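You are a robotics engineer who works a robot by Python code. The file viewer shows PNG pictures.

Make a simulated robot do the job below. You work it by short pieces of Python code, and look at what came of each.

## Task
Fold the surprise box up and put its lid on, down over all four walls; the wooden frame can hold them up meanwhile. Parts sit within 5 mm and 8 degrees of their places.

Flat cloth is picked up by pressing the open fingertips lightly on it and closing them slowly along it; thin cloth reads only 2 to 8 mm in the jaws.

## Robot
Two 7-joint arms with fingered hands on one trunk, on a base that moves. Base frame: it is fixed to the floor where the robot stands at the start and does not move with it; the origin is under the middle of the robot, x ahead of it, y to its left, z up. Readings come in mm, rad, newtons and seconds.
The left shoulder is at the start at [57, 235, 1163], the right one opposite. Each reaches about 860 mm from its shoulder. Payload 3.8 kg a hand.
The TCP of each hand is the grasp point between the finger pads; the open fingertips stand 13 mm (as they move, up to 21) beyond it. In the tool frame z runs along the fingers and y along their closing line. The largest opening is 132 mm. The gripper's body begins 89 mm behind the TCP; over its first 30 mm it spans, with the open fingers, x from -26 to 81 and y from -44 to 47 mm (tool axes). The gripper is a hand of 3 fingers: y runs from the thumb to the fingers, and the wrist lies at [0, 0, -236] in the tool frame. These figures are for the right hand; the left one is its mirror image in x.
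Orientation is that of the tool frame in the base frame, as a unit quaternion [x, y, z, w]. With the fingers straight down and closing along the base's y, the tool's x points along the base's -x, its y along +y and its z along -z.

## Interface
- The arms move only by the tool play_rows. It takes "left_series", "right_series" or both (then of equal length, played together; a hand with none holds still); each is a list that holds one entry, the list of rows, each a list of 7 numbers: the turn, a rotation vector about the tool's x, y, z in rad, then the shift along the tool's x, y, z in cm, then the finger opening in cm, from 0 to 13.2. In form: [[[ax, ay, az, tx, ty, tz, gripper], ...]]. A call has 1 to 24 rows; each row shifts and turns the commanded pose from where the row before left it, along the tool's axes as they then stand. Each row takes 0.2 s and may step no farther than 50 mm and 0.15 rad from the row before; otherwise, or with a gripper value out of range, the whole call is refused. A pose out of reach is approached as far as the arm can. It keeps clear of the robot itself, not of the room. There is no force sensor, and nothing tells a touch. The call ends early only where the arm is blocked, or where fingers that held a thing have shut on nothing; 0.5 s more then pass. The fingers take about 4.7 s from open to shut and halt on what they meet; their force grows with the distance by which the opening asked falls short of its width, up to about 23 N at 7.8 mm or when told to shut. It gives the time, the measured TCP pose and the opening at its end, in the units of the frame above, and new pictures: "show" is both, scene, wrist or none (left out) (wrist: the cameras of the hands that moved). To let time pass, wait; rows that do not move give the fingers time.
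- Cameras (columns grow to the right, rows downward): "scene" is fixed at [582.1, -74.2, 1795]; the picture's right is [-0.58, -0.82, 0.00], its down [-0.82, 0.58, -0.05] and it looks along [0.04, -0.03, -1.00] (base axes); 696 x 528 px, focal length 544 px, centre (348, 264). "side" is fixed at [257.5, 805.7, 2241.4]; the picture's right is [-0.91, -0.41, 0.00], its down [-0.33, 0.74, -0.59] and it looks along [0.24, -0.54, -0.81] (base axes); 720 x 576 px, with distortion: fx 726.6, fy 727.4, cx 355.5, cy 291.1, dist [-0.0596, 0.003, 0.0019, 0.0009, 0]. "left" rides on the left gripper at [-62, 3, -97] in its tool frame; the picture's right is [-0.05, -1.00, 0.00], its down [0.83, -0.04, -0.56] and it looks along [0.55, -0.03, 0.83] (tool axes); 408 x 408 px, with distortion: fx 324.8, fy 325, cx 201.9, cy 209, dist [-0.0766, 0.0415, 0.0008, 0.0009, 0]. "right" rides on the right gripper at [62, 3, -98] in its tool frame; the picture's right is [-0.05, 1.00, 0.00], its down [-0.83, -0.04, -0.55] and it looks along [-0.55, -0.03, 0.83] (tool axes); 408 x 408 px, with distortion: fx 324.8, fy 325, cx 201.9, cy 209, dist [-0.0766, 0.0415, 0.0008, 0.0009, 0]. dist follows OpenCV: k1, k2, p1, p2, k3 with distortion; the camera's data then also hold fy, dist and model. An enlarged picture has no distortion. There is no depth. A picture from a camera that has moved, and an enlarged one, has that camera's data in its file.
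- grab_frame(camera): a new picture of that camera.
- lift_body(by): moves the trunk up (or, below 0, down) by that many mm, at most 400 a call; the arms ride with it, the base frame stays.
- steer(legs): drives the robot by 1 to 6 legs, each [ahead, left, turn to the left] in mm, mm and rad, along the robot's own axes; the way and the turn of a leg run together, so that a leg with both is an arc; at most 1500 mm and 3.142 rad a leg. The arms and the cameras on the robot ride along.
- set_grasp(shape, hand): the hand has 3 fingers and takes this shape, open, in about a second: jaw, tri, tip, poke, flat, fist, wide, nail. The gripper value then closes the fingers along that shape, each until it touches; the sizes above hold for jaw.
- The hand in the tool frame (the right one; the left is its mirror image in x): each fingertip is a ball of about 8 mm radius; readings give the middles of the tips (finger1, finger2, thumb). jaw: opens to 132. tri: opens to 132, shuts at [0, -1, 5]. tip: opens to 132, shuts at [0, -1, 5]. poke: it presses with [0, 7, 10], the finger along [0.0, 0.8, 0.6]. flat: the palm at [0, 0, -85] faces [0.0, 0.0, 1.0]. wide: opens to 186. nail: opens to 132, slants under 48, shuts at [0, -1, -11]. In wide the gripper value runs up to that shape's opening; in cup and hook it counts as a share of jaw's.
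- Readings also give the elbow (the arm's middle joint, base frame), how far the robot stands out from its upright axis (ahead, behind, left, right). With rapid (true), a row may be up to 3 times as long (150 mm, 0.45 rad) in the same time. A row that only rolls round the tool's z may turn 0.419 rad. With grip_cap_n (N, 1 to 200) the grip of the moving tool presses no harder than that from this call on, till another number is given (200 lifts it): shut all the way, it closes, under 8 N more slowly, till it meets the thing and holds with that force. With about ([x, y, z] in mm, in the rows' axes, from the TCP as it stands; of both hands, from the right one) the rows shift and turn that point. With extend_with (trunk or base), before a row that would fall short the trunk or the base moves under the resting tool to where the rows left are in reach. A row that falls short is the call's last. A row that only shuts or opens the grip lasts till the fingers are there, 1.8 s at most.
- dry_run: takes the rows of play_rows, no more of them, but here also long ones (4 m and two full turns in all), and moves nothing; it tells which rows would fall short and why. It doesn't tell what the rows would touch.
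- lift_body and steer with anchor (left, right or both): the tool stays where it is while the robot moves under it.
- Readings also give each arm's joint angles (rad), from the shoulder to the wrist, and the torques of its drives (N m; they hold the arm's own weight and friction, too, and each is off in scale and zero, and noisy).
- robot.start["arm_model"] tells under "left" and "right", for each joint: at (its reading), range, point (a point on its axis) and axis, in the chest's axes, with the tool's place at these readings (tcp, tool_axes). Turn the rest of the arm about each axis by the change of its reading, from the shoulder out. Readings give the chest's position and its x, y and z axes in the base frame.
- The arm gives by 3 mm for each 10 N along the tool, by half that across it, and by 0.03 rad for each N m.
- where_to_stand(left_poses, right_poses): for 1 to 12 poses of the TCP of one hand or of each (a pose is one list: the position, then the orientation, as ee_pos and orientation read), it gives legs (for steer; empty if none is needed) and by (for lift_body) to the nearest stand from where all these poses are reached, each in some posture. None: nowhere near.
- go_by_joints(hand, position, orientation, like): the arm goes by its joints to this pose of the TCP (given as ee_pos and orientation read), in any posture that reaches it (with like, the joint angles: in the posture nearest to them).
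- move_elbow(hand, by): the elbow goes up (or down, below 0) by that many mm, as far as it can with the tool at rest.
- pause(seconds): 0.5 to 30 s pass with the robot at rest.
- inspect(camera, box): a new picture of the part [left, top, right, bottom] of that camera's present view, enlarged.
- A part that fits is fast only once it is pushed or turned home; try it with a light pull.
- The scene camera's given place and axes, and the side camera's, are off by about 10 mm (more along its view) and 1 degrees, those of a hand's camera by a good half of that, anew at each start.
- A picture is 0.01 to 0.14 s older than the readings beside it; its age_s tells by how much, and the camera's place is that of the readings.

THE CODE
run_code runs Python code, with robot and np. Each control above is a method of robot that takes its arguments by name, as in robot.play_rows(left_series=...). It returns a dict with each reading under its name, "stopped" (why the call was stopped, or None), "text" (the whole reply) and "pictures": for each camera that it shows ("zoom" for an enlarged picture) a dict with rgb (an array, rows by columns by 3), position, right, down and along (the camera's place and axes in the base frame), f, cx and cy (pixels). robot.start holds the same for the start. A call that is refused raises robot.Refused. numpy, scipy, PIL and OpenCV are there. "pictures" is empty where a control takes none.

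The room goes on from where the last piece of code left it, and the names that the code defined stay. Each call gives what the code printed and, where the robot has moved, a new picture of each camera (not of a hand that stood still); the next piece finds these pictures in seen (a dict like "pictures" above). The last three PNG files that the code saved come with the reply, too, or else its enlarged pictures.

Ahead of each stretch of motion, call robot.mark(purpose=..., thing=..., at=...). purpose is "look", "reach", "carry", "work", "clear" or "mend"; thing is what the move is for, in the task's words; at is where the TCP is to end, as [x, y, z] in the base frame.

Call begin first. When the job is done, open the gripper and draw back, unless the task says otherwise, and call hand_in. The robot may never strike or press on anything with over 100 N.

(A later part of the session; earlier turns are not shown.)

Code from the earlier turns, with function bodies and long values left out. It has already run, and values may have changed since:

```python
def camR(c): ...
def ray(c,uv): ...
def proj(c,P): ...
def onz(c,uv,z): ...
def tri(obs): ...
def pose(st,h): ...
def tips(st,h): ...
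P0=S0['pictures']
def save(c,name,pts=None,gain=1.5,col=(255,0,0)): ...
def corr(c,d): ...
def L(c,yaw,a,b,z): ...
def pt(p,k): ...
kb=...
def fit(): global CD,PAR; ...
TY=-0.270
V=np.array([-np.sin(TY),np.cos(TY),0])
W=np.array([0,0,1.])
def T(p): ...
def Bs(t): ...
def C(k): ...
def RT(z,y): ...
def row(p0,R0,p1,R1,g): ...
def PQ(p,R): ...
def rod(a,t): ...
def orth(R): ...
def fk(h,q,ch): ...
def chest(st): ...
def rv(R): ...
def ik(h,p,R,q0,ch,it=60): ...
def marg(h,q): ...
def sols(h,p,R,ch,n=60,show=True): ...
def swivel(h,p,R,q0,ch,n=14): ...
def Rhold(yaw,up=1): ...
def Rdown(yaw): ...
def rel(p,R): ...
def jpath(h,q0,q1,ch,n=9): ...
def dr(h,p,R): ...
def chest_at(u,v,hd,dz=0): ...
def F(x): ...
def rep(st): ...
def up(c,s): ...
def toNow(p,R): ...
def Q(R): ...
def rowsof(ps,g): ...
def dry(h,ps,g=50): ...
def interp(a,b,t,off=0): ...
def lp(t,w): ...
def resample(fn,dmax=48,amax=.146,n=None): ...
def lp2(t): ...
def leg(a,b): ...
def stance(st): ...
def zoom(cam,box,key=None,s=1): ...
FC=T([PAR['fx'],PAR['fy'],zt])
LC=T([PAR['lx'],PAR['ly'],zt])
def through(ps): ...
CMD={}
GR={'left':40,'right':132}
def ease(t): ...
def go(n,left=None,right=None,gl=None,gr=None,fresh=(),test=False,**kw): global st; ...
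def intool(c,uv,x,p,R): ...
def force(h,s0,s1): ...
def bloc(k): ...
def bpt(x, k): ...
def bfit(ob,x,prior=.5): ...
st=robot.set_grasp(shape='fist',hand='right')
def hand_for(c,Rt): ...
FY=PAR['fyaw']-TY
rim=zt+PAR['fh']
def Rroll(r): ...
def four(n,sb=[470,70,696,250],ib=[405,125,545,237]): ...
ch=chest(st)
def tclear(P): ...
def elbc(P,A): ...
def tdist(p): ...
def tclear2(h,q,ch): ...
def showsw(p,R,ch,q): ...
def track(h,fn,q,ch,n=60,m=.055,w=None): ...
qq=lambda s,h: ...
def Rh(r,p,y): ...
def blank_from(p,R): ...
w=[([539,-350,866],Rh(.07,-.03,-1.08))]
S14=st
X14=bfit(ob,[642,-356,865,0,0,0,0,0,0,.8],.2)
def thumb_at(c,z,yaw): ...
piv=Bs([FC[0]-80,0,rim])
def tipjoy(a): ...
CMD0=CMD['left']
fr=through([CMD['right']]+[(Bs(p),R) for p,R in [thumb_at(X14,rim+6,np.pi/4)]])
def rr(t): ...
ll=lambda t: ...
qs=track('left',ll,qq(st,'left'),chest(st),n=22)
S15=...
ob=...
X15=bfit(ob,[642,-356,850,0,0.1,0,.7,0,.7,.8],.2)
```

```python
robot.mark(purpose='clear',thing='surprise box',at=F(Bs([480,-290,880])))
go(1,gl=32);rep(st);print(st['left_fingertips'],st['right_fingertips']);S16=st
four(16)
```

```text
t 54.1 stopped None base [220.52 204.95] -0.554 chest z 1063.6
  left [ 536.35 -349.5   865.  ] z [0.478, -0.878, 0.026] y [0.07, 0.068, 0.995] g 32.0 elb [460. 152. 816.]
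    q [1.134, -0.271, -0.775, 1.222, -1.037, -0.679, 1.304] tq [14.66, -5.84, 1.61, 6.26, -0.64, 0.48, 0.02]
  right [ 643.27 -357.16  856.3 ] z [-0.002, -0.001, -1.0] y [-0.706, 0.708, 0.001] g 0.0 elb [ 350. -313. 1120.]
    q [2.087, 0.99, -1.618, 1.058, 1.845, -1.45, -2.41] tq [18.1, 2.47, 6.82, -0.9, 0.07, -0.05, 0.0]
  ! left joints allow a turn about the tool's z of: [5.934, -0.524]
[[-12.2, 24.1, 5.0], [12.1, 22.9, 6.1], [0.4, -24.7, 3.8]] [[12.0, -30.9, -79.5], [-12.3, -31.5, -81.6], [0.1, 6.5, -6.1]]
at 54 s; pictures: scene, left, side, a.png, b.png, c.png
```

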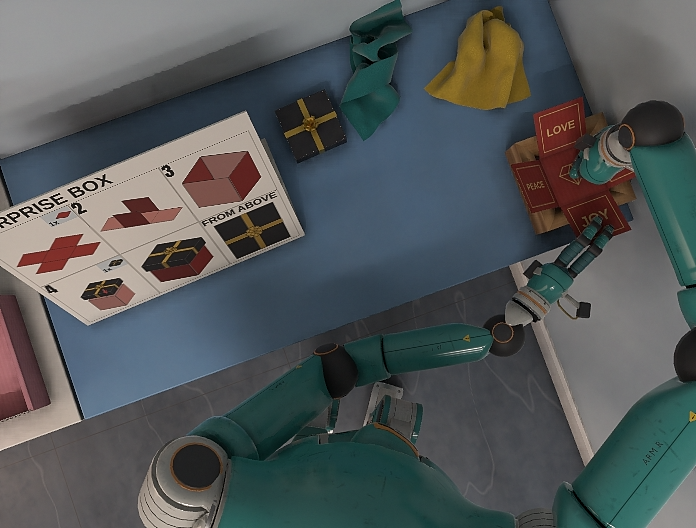

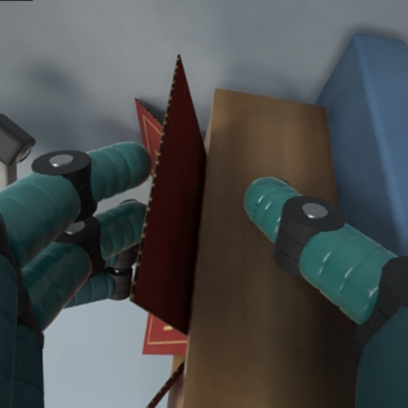

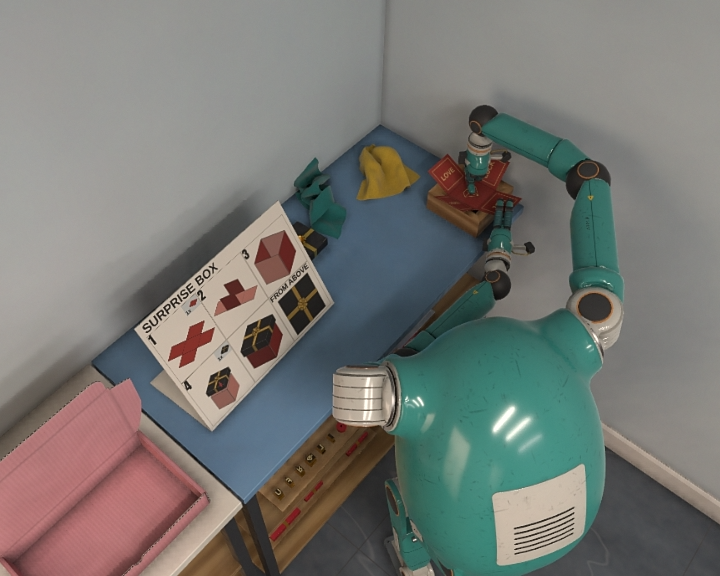

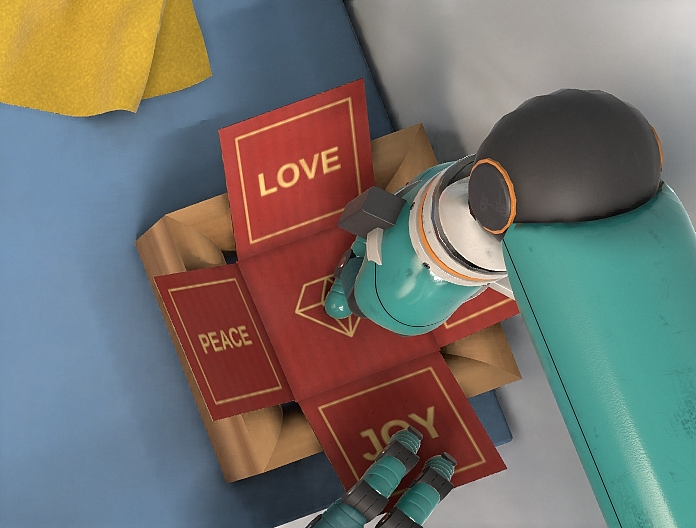

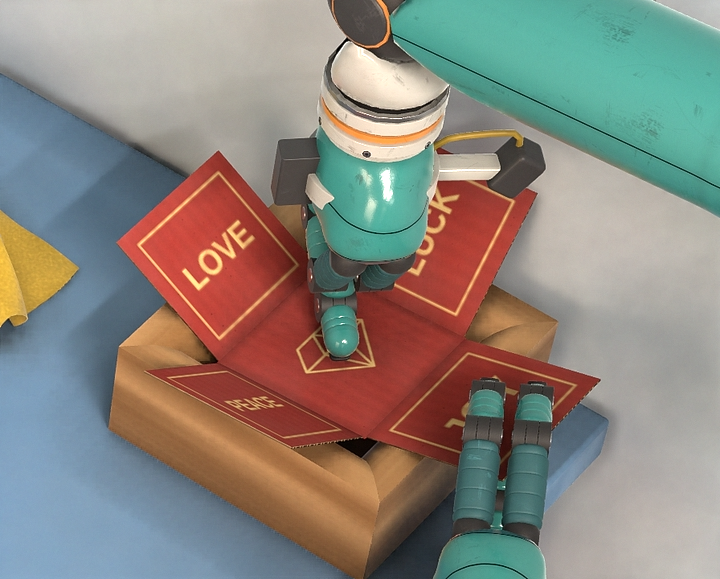

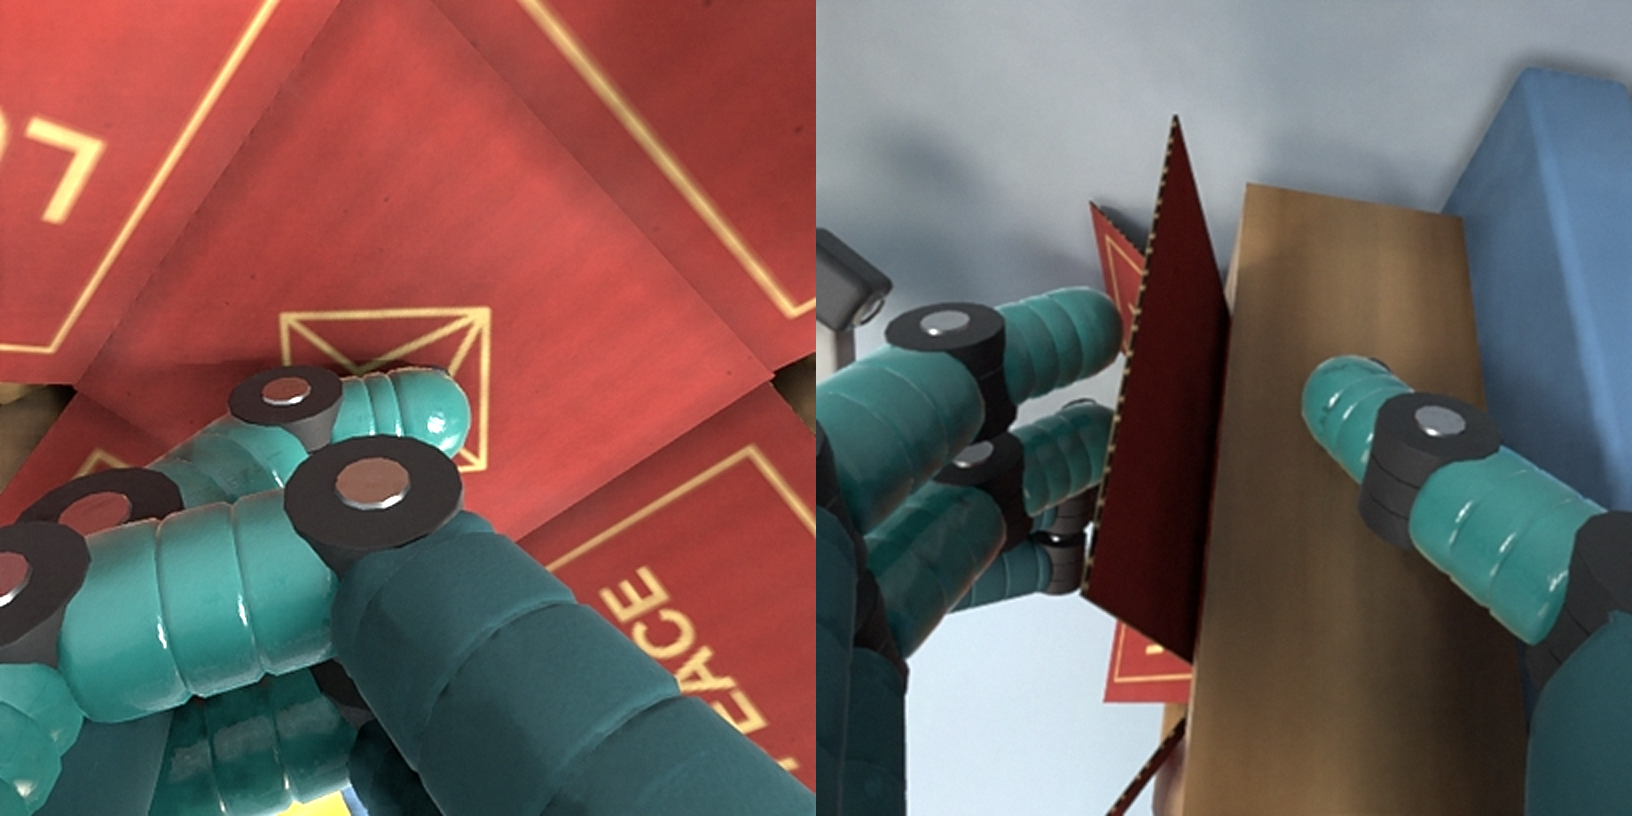

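```python
wl=[([505,-335,874],Rh(.05,.07,-1.06)),([455,-295,880],Rh(0,.05,-1.05))]
fl=through([pose(st,'left')]+[(Bs(p),R) for p,R in wl]);qs=track('left',fl,qq(st,'left'),chest(st),n=30);cl=[int(tclear2('left',x,ch)) for x in qs[2::3]];print(cl)
if min(cl)>5:
    robot.mark(purpose='clear',thing='surprise box',at=F(Bs(wl[-1][0])))
    ok=go(8,left=wl,gl=[38,44,50,54,54,54,54,54]);rep(st)
    if ok:
        tgt=[FC[0]+1.2,FC[1]-1,826]
        robot.mark(purpose='work',thing='surprise box',at=F(Bs([tgt[0],tgt[1],806])))
        go(8,right=[(tgt,Rdown(np.pi/4))]);rep(st);print(st['right_fingertips'],force('right',S16,st));S17=st
        four(17)
```

```text
[15, 20, 25, 30, 34, 39, 44, 48, 51, 55]
t 56.2 stopped None base [220.52 204.95] -0.554 chest z 1063.7
  left [ 454.87 -294.65  879.7 ] z [0.502, -0.864, -0.031] y [0.053, -0.005, 0.999] g 53.6 elb [447. 173. 798.]
    q [1.038, -0.251, -1.019, 1.518, -0.923, -1.019, 1.112] tq [12.28, -7.02, 2.11, 5.66, -0.89, 0.7, 0.05]
  right [ 643.27 -357.16  856.3 ] z [-0.002, -0.001, -1.0] y [-0.706, 0.708, 0.001] g 0.0 elb [ 350. -313. 1120.]
    q [2.087, 0.99, -1.618, 1.058, 1.845, -1.45, -2.41] tq [18.12, 2.43, 6.59, -0.79, 0.04, -0.07, 0.01]
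  ! left joints allow a turn about the tool's z of: [5.76, -0.349]
t 58.3 stopped None base [220.52 204.95] -0.554 chest z 1063.7
  left [ 455.09 -294.69  879.9 ] z [0.498, -0.867, -0.027] y [0.05, -0.002, 0.999] g 53.6 elb [447. 173. 798.]
    q [1.038, -0.251, -1.019, 1.518, -0.923, -1.019, 1.114] tq [12.14, -6.59, 1.99, 5.72, -0.83, 0.67, 0.01]
  right [ 644.68 -359.26  827.7 ] z [-0.002, -0.001, -1.0] y [-0.706, 0.708, 0.001] g 0.0 elb [ 350. -312. 1104.]
    q [2.033, 0.976, -1.611, 1.051, 1.822, -1.405, -2.412] tq [17.07, 2.74, 6.14, -1.1, -0.11, -0.14, -0.06]
  ! right joints allow a turn about the tool's z of: [5.585, -0.524]
[[12.0, -31.0, -80.6], [-12.3, -31.5, -81.6], [0.0, 7.1, -5.5]] [-0.37 -0.89 -1.6 ]
at 58 s; pictures: scene, right, left, side, a.png, b.png, c.png
```

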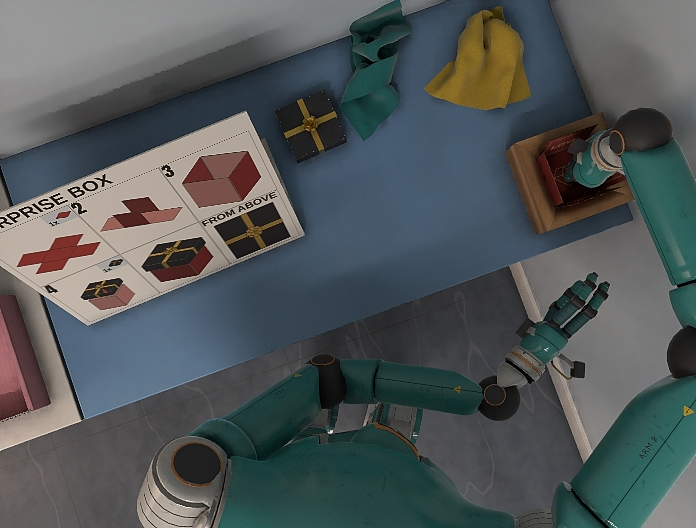

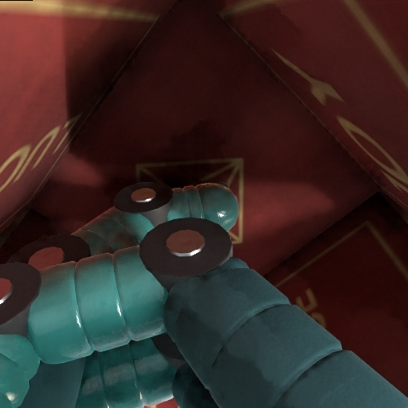

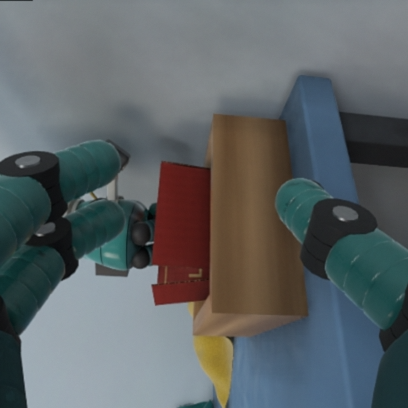

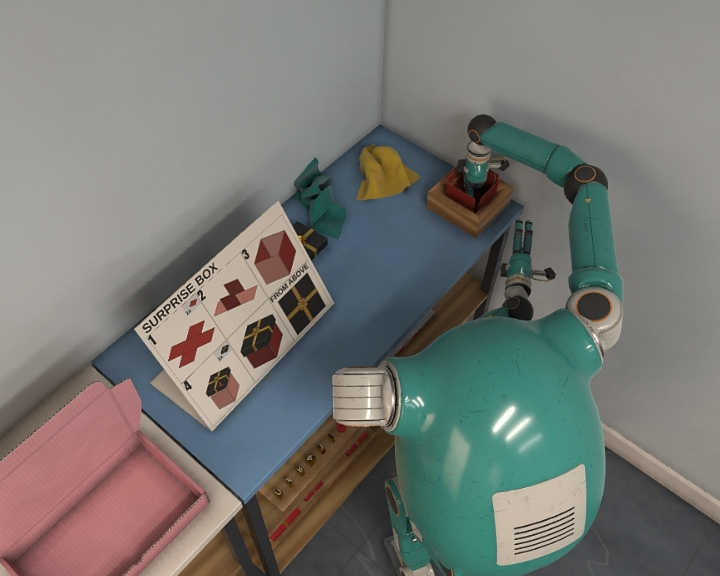

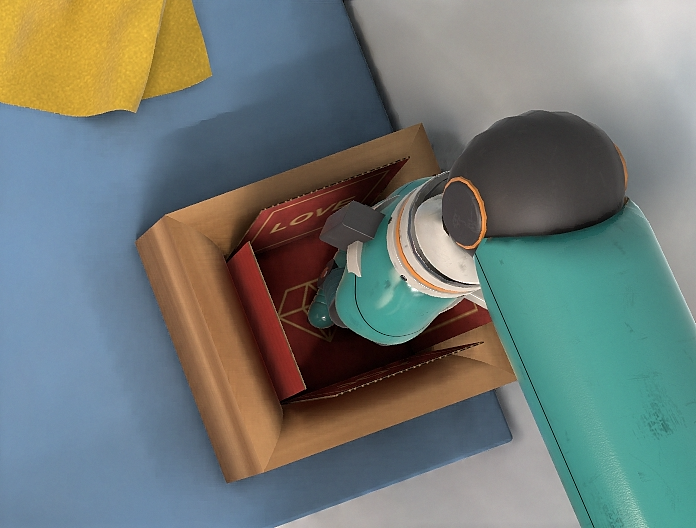

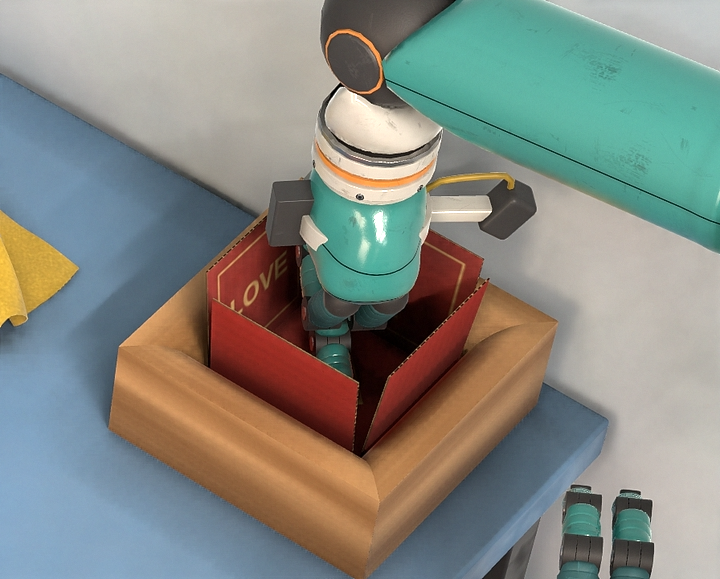

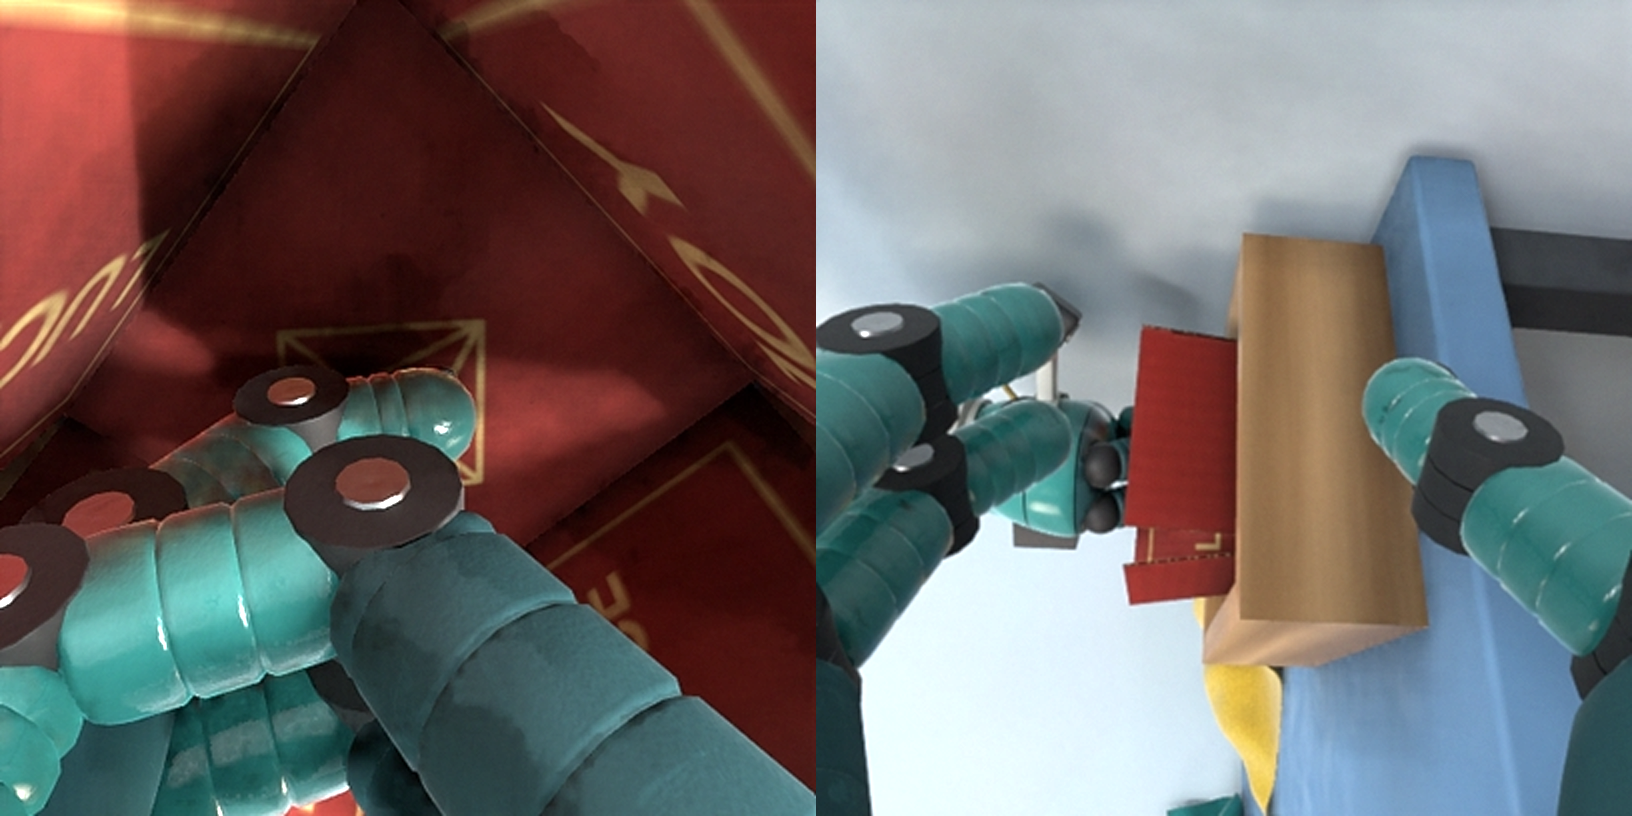

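```python
tgt=[FC[0]+0.2,FC[1]-0.6,803.8]
robot.mark(purpose='work',thing='surprise box',at=F(Bs(tgt)))
go(7,right=[(tgt,Rdown(np.pi/4))]);rep(st);print(st['right_fingertips'],force('right',S16,st));S18=st
four(18,sb=[490,100,660,235],ib=[420,140,530,236])
```

```text
t 60.3 stopped None base [220.52 204.95] -0.554 chest z 1063.8
  left [ 455.12 -294.79  880.  ] z [0.498, -0.867, -0.027] y [0.05, -0.002, 0.999] g 53.6 elb [447. 173. 798.]
    q [1.038, -0.251, -1.019, 1.518, -0.923, -1.019, 1.114] tq [11.91, -6.78, 1.99, 5.85, -0.8, 0.69, 0.01]
  right [ 641.87 -358.48  805.  ] z [-0.002, -0.001, -1.0] y [-0.706, 0.708, 0.001] g 0.0 elb [ 353. -316. 1092.]
    q [1.995, 0.967, -1.607, 1.054, 1.806, -1.37, -2.409] tq [17.57, 2.56, 6.67, -0.88, 0.09, -0.03, -0.04]
  ! right joints allow a turn about the tool's z of: [5.585, -0.524]
[[12.0, -31.0, -80.6], [-12.3, -31.5, -81.6], [-0.3, 5.8, -5.4]] [-0.15 -0.18 -0.73]
at 60 s; pictures: scene, right, side, a.png, b.png, c.png
```

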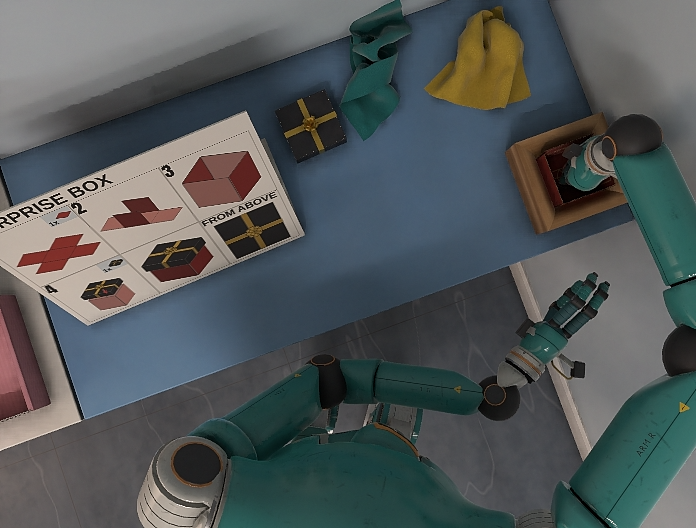

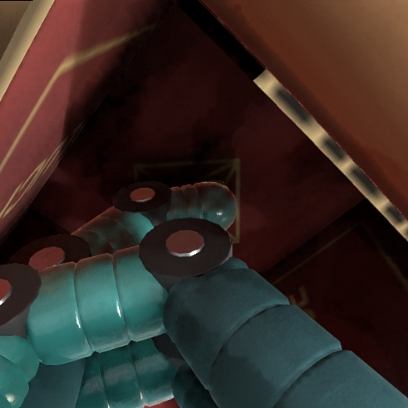

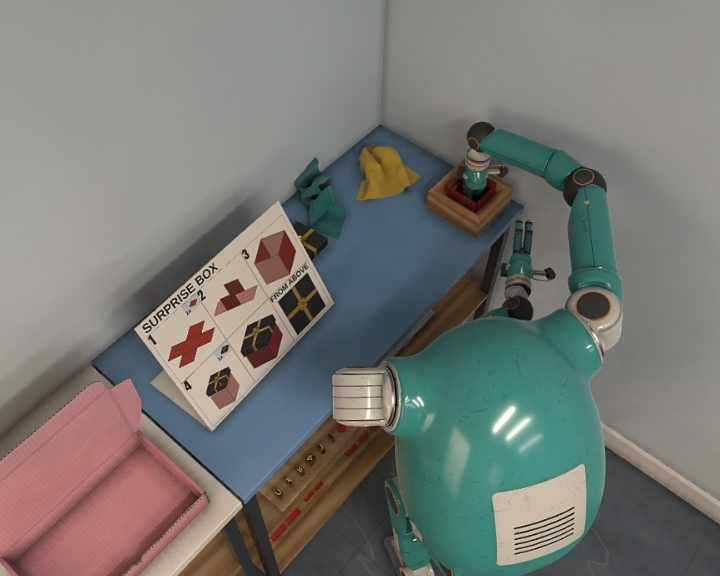

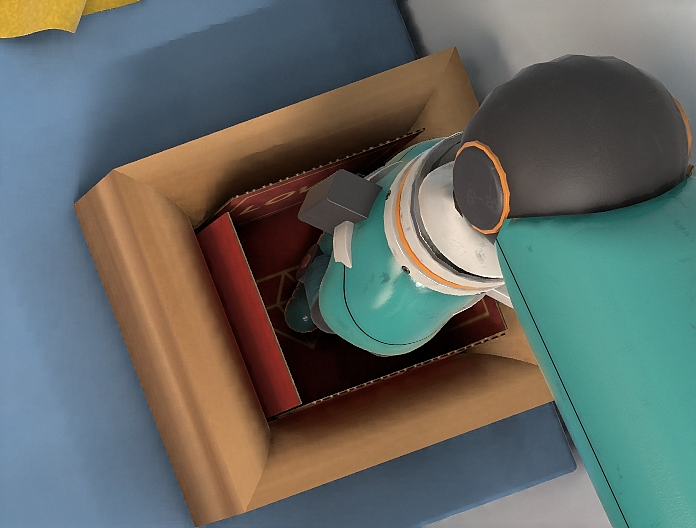

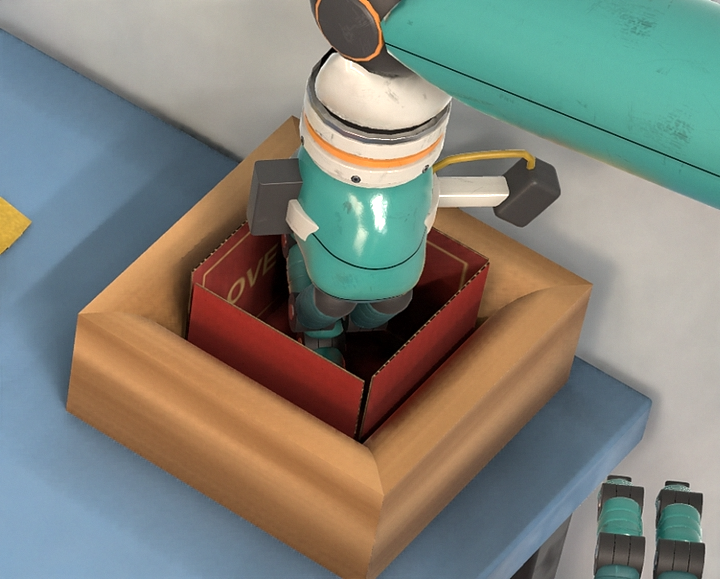

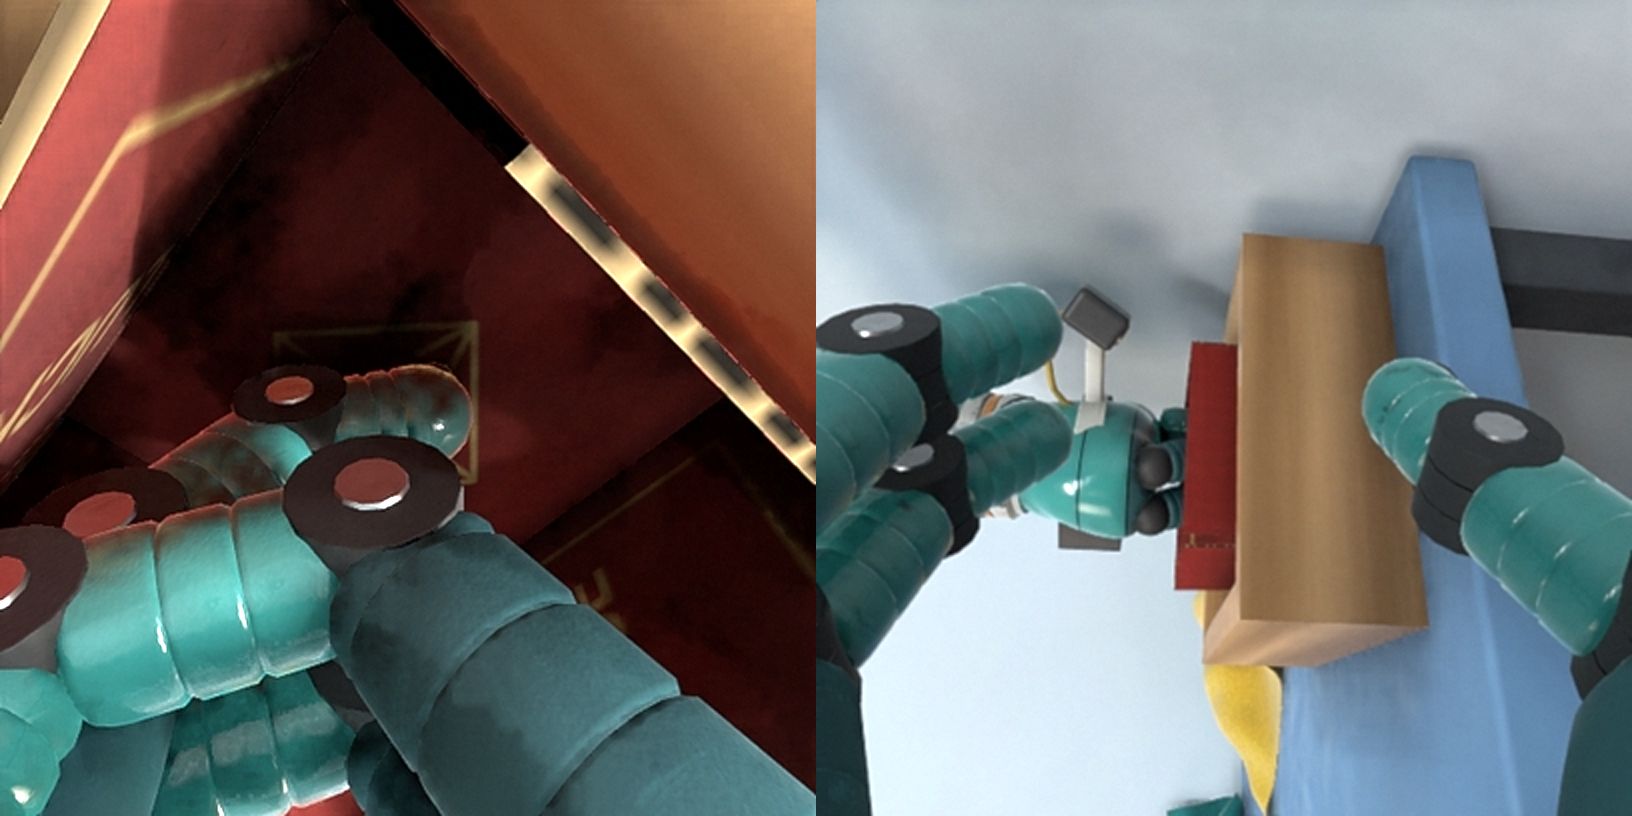

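```python
def FL(p): return rod(W,-FY)@(T(p)-FC)
for nm,o in [('PEACE far',[('sc_18',(228,212)),('si_18',(194,284)),('l_18',(1175-816,589))]),('PEACE near',[('sc_18',(301,402)),('si_18',(363,380))]),('JOY left',[('sc_18',(305,406)),('si_18',(371,379)),('l_18',(1184-816,534))]),('JOY right',[('sc_18',(507,332)),('si_18',(490,264)),('l_18',(1191-816,342))]),('LOVE left',[('sc_18',(232,198)),('si_18',(192,272))])]:
    p,e=tri([(C(k),uv) for k,uv in o]);print(nm,FL(p),e)
```

```text
PEACE far [43.45 48.89 79.24] [1.4, 0.6, 1.8]
PEACE near [-44.22  48.55  81.44] [0.2, 0.2]
JOY left [-46.05  45.95  79.1 ] [0.6, 1.5, 1.1]
JOY right [-45.86 -44.42  79.94] [1.0, 0.6, 0.9]
LOVE left [47.81 44.6  81.21] [0.1, 0.1]
at 60 s; pictures: none, as the robot has not moved
```

```python
LY=PAR['lyaw']-TY;ch=chest(st);s0=stance(st);print(s0,LY)
def wclear(q,ch):
    p,R,P,A=fk('right',q,ch);return min(T(P[3])[1]-75,T(P[5])[1]-50)+457
for lp_,ly_ in [([425,-215,900],-1.15),([410,-220,900],-1.25),([400,-235,890],-1.3),([420,-190,890],-1.2)]:
    fl=through([CMD['left'],(Bs(lp_),Rh(0,0,ly_))]);qs=track('left',fl,qq(st,'left'),ch,n=20)
    print(lp_,ly_,dry('left',[CMD['left'],fl(1)]),qs[-1],'clr',int(min(tclear2('left',x,ch) for x in qs)))
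    for sC in [(235,175,.2),(215,165,.3)]:
        out=[]
        for t in np.linspace(0,1,6):
            c_=chest_at(*(np.array(s0)*(1-t)+np.array(sC)*t));out.append(int(tclear2('left',qs[-1],c_)))
        print('   ',sC,out,T(fk('left',qs[-1],c_)[0]).round())
qup=track('right',through([CMD['right'],(Bs([FC[0],FC[1],940]),Rdown(np.pi/4))]),qq(st,'right'),ch,n=20)[-1]
for sC in [(235,175,.1),(235,175,.2),(215,165,.3),(250,170,.1)]:
    c_=chest_at(*sC);p,R=fk('right',qup,c_)[:2];print(sC,'right tcp after turn',T(p).round(),T(R[:,1]))
    q1=track('right',through([(p,R),(Bs([LC[0],LC[1],900]),Rdown(np.pi/2+LY)),(Bs([LC[0],LC[1],820]),Rdown(np.pi/2+LY))]),qup,c_,n=20)[-1]
    qs=track('right',through([fk('right',q1,c_)[:2],(Bs([LC[0]-30,LC[1]-30,940]),Rdown(np.pi/2)),(Bs([FC[0],FC[1],940]),Rdown(0)),(Bs([FC[0],FC[1],876]),Rdown(0))]),q1,c_,n=40)
    print('   lid',q1,'frame',qs[-1],'wall clr',int(min(wclear(x,c_) for x in qs)))
```

```text
(np.float64(220.52393324022506), np.float64(204.9456632092047), -0.5539999999999999) 0.06664700591921144
[425, -215, 900] -1.15 every row is in reach [ 0.92 -0.08 -1.15  1.92 -0.85 -1.1   0.93] clr 5
    (235, 175, 0.2) [7, 16, 28, 45, 57, 60] [666.   9. 899.]
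    (215, 165, 0.3) [7, 21, 40, 64, 76, 82] [660.  43. 899.]
[410, -220, 900] -1.25 every row is in reach [ 0.94 -0.05 -1.16  1.94 -0.77 -1.04  0.91] clr -7
    (235, 175, 0.2) [-5, 3, 15, 33, 48, 54] [658.  -5. 899.]
    (215, 165, 0.3) [-5, 8, 27, 54, 69, 78] [654.  29. 899.]
[400, -235, 890] -1.3 every row is in reach [ 0.96 -0.05 -1.16  1.88 -0.75 -0.97  0.95] clr -10
    (235, 175, 0.2) [-8, -2, 9, 26, 42, 46] [661. -22. 889.]
    (215, 165, 0.3) [-8, 2, 21, 47, 62, 68] [659.  11. 889.]
[420, -190, 890] -1.2 every row is in reach [ 0.88  0.01 -1.19  2.02 -0.84 -1.07  0.92] clr -4
    (235, 175, 0.2) [-2, 9, 27, 49, 65, 71] [645.  24. 889.]
    (215, 165, 0.3) [-2, 15, 41, 70, 86, 94] [638.  56. 889.]
(235, 175, 0.1) right tcp after turn [906. -15. 939.] [-0.99  0.14  0.  ]
   lid [ 2.04  0.94 -1.59  1.19  1.79 -1.38 -2.44] frame [ 2.13  2.2  -1.78  1.81  1.78 -1.44 -1.45] wall clr 17
(235, 175, 0.2) right tcp after turn [922.  53. 939.] [-1.    0.04  0.  ]
   lid [ 2.02  1.12 -1.61  1.34  1.79 -1.36 -2.38] frame [ 2.13  2.37 -1.8   1.83  1.76 -1.47 -1.49] wall clr 28
(215, 165, 0.3) right tcp after turn [911. 112. 939.] [-1.   -0.06  0.  ]
   lid [ 2.    1.23 -1.62  1.34  1.8  -1.35 -2.39] frame [ 2.14  2.47 -1.81  1.82  1.74 -1.49 -1.5 ] wall clr 31
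(250, 170, 0.1) right tcp after turn [921. -20. 939.] [-0.99  0.14  0.  ]
   lid [ 2.05  0.97 -1.6   1.28  1.78 -1.37 -2.38] frame [ 2.14  2.25 -1.78  1.87  1.77 -1.45 -1.43] wall clr 12
at 60 s; pictures: scene, side
```

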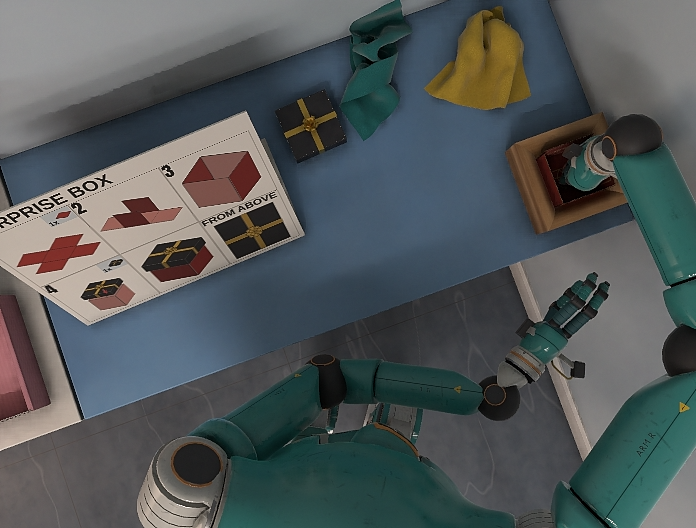

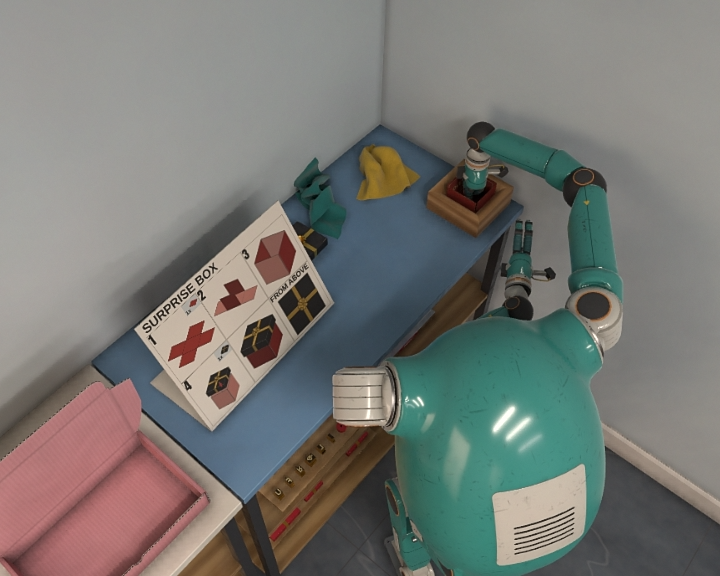

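```python
sC=(205,205,.11)
for lp_,ly_,pp in [([455,-295,880],-1.05,.05),([440,-280,905],-1.0,0),([430,-270,900],-.95,0),([420,-260,900],-.95,0),([420,-270,900],-.85,0)]:
    fl=through([CMD['left'],(Bs(lp_)+.01,Rh(0,pp,ly_))]);qs=track('left',fl,qq(st,'left'),ch,n=20)
    print(lp_,ly_,dry('left',[CMD['left'],fl(1)]),qs[-1],'clr',int(min(tclear2('left',x,ch) for x in qs)))
    out=[]
    for t in np.linspace(0,1,8):
        c_=chest_at(*(np.array(s0)*(1-t)+np.array(sC)*t));out.append(int(tclear2('left',qs[-1],c_)))
    print('   ',out,T(fk('left',qs[-1],c_)[0]).round())
p,R,P,A=fk('right',qup,c_);print(T(p),T(R[:,1]),T(P).round())
q1=track('right',through([(p,R),(Bs([LC[0],LC[1],880]),Rdown(np.pi/2+LY)),(Bs([LC[0],LC[1],820]),Rdown(np.pi/2+LY))]),qup,c_,n=20)[-1];print(q1)
for yw in [0,np.pi/2]:
    qs=track('right',through([fk('right',q1,c_)[:2],(Bs([LC[0]-30,LC[1]-30,940]),Rdown(np.pi/2)),(Bs([FC[0],FC[1],940]),Rdown(yw)),(Bs([FC[0],FC[1],876]),Rdown(yw))]),q1,c_,n=40)
    print('frame',qs[-1],'wall clr',int(min(wclear(x,c_) for x in qs)))
sc=corr(P0['scene'],CD['scene']);si=corr(P0['side'],CD['side'])
print('yellow cloth top',T(tri([(sc,(486,11)),(si,(367,149))])[0]))
```

```text
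[455, -295, 880] -1.05 every row is in reach [ 1.04 -0.25 -1.02  1.52 -0.93 -1.01  1.12] clr 20
    [22, 23, 27, 33, 40, 50, 48, 46] [692. -44. 879.]
[440, -280, 905] -1.0 every row is in reach [ 1.03 -0.29 -1.06  1.57 -0.98 -1.12  1.05] clr 20
    [34, 35, 38, 43, 49, 58, 67, 66] [671. -41. 904.]
[430, -270, 900] -0.95 every row is in reach [ 0.99 -0.31 -1.1   1.56 -1.05 -1.18  1.07] clr 21
    [47, 49, 52, 57, 63, 72, 81, 80] [657. -39. 899.]
[420, -260, 900] -0.95 every row is in reach [ 0.97 -0.31 -1.13  1.59 -1.07 -1.2   1.06] clr 21
    [51, 54, 58, 63, 70, 79, 89, 90] [643. -37. 899.]
[420, -270, 900] -0.85 every row is in reach [ 1.14 -0.35 -1.19  1.45 -1.02 -1.4   1.2 ] clr 22
    [31, 29, 29, 31, 35, 42, 50, 61] [649. -45. 899.]
[878.28  21.3  939.04] [-0.99  0.13  0.  ] [[ 282.   38. 1054.]
 [ 317.  -17. 1073.]
 [ 402.  -55. 1099.]
 [ 614. -117. 1155.]
 [ 709.  -89. 1167.]
 [ 878.   21. 1175.]
 [ 878.   21. 1120.]]
[ 2.02  0.93 -1.59  1.02  1.81 -1.41 -2.59]
frame [ 2.09  2.12 -1.79  1.61  1.82 -1.43 -1.56] wall clr 49
frame [ 2.91  2.24 -2.35  1.7   1.52 -1.67 -2.95] wall clr 43
yellow cloth top [ 972.61 -331.81  821.55]
at 60 s; pictures: scene, side
```

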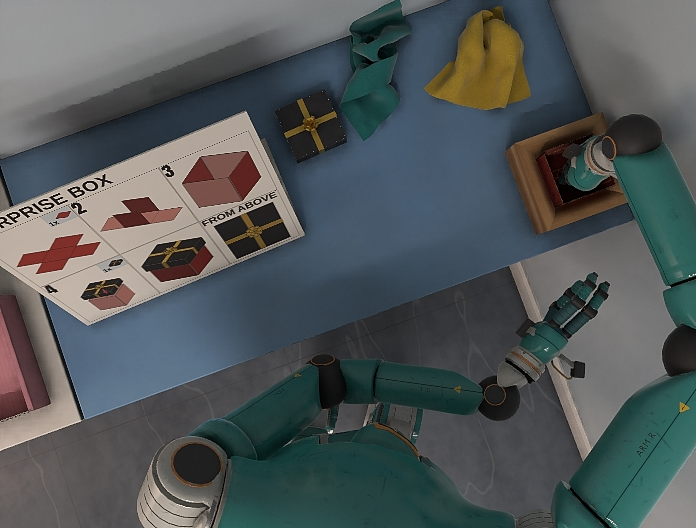

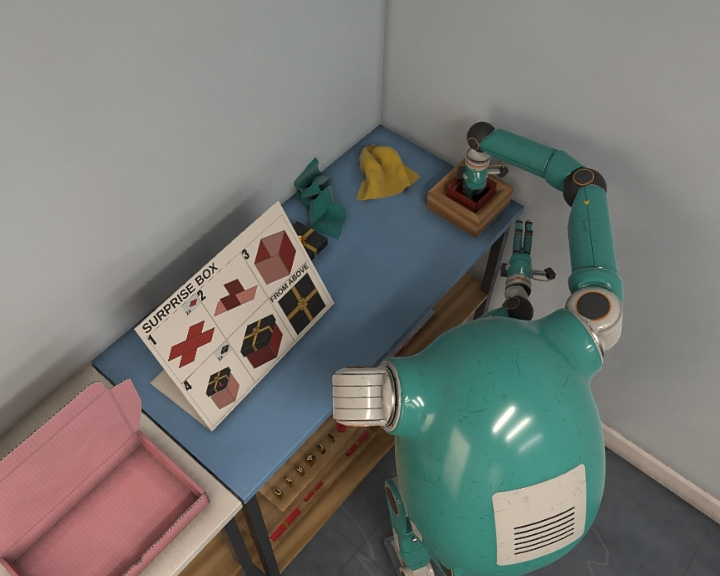

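```python
tgt=[FC[0]+0.2,FC[1]-0.6,945]
robot.mark(purpose='clear',thing='surprise box',at=F(Bs(tgt)))
ok=go(10,right=[(tgt,Rdown(np.pi/4))],left=[([430,-270,900],Rh(0,0,-.95))]);rep(st)
if ok:
    robot.mark(purpose='reach',thing='lid',at=F(Bs([LC[0],LC[1],822])))
    st=robot.set_grasp(shape='jaw',hand='right');GR['right']=132;print(st['right_fingertips']);S19=st
    four(19,sb=[490,100,660,235],ib=[420,140,530,236])
```

```text
t 62.8 stopped None base [220.52 204.95] -0.554 chest z 1063.2
  left [ 430.83 -269.65  901.2 ] z [0.581, -0.814, -0.002] y [0.003, -0.0, 1.0] g 53.6 elb [434. 165. 800.]
    q [1.059, -0.284, -1.124, 1.562, -0.997, -1.23, 1.103] tq [10.67, -7.44, 1.99, 5.75, -0.98, 0.53, -0.04]
  right [ 640.89 -359.06  945.2 ] z [-0.002, -0.001, -1.0] y [-0.706, 0.708, 0.001] g 0.0 elb [ 350. -303. 1158.]
    q [2.206, 0.995, -1.557, 0.981, 1.852, -1.63, -2.445] tq [19.06, 1.92, 7.02, -0.66, 0.06, -0.1, 0.01]
  ! left joints allow a turn about the tool's z of: [5.585, -0.175]
  ! right joints allow a turn about the tool's z of: [5.585, -0.524]
[[11.7, -43.3, -71.2], [-12.0, -44.2, -70.7], [0.4, -53.3, 9.6]]
at 65 s; pictures: scene, right, left, side, a.png, b.png, c.png
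```

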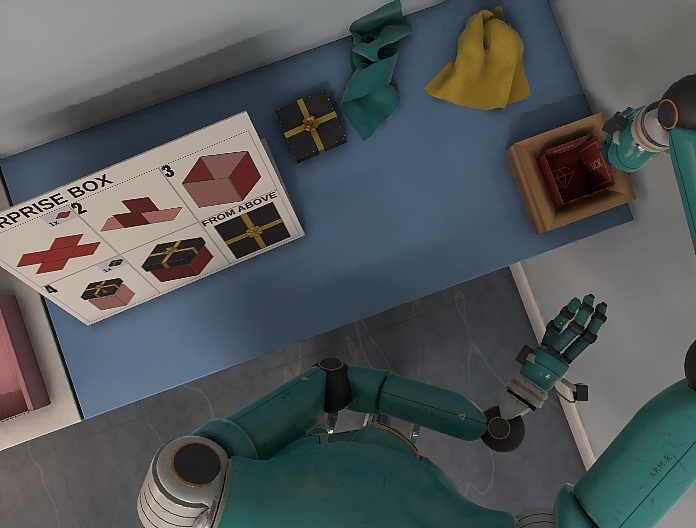

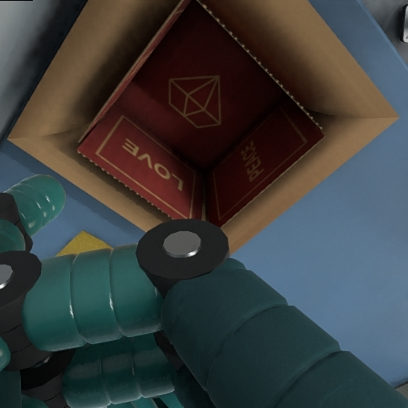

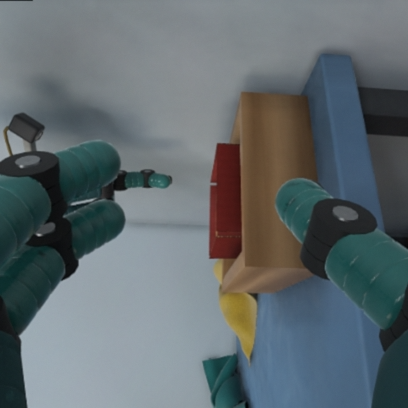

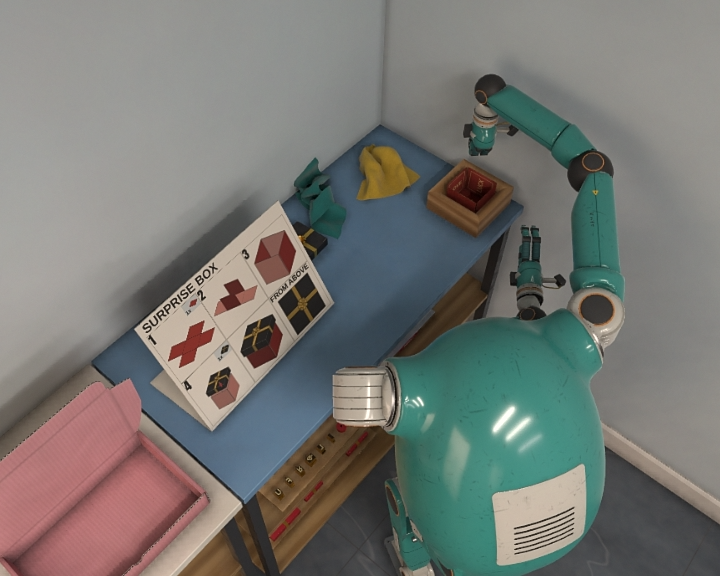

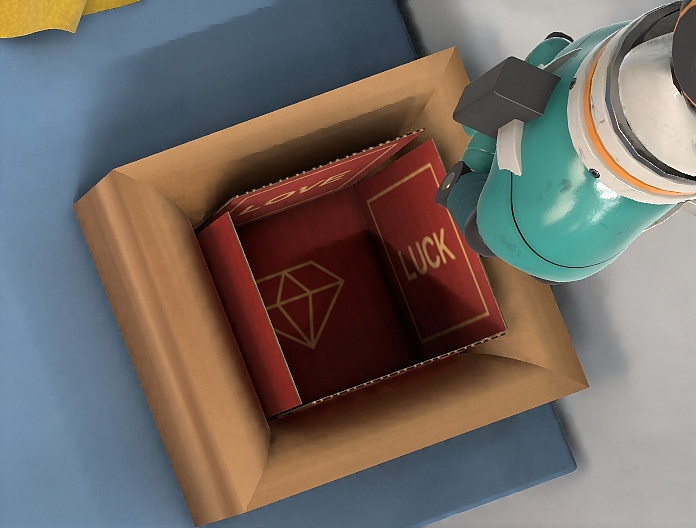

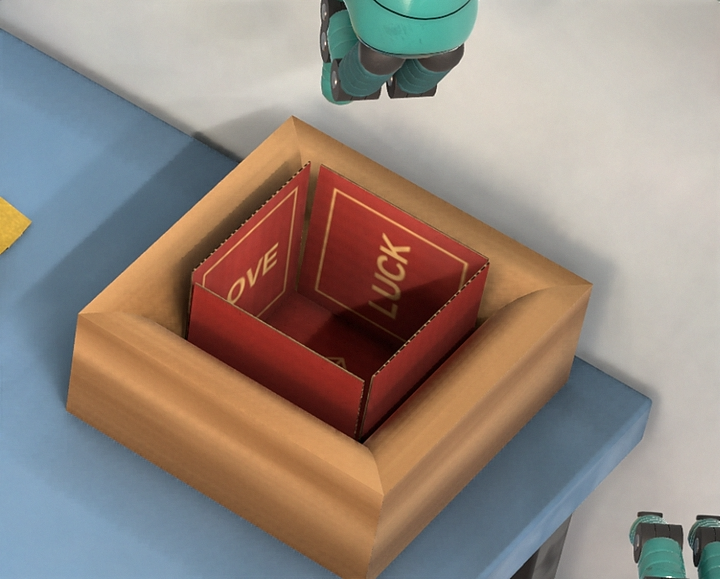

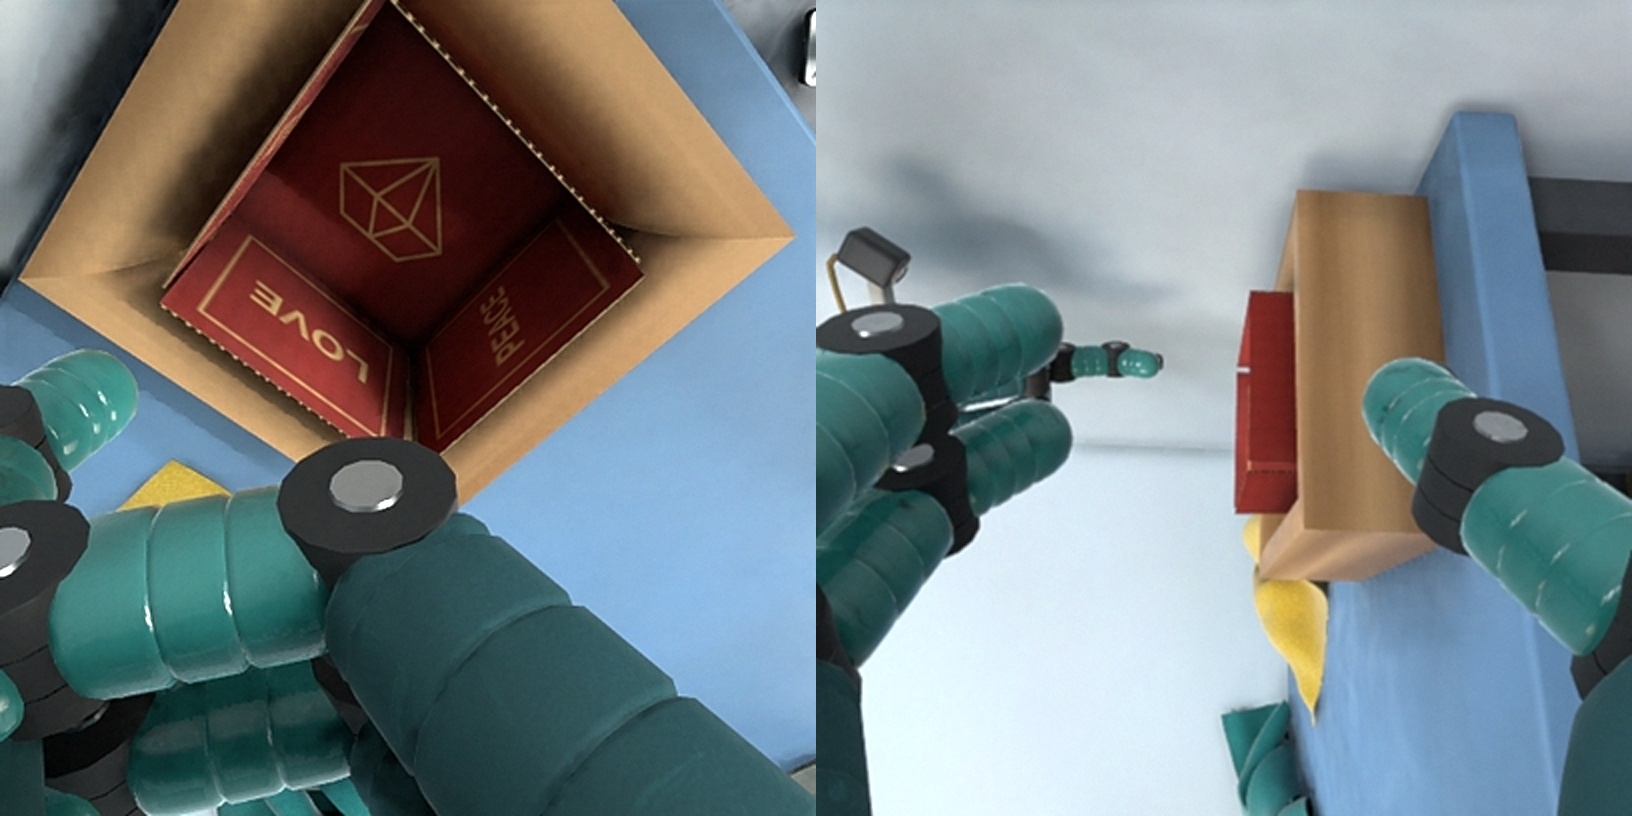

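```python
print(st['text'])
g=robot.grab_frame(camera='right');print(g['text'],g.keys())
save(zoom('left',[0,100,190,290],'l_19b',2),'a.png',gain=2);save(zoom('side',[445,95,535,167]),'b.png',gain=2);save(zoom('scene',[585,95,695,185]),'c.png',gain=2)
```

```text
time_s: 63.7
left_ee_pos: [343.3, -374.8, 901.2]
left_orientation: [0.697, 0.124, 0.122, 0.696]
left_grip_width: 53.6
left_shape: jaw
left_fingertips: [[-12.3, 34.4, 4.9], [12.4, 35.4, 4.5], [-0.3, -36.0, 3.8]]
left_joint angles: [1.058, -0.286, -1.124, 1.562, -0.997, -1.229, 1.103]
left_joint torques: [11.18, -6.99, 2.12, 5.58, -0.91, 0.62, 0.0]
left_elbow: [462.0, 43.3, 800.5]
right_ee_pos: [522.0, -516.7, 945.0]
right_orientation: [-0.254, 0.967, 0.0, -0.001]
right_grip_width: 58.3
right_shape: jaw
right_fingertips: [[11.7, -43.3, -71.2], [-12.0, -44.2, -70.7], [0.4, -53.3, 9.6]]
right_joint angles: [2.206, 0.995, -1.559, 0.983, 1.852, -1.63, -2.443]
right_joint torques: [18.85, 2.3, 6.66, -0.96, 0.03, -0.01, 0.0]
right_elbow: [258.1, -383.4, 1155.5]
trunk travel left (down, up): [-364.0, 117.0]
robot x, y, heading: [267.2, 138.7, -0.824]
stands out: [724.0, 280.0, 323.0, 434.0]
chest position: [295.1, 103.8, 1063.2]
chest axes: [[0.6032, -0.6466, -0.467], [0.7312, 0.6822, 0.0], [0.3186, -0.3415, 0.8842]]
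taken dict_keys(['stopped', 'text', 'taken', 'pictures'])
at 68 s; pictures: a.png, b.png, c.png
```

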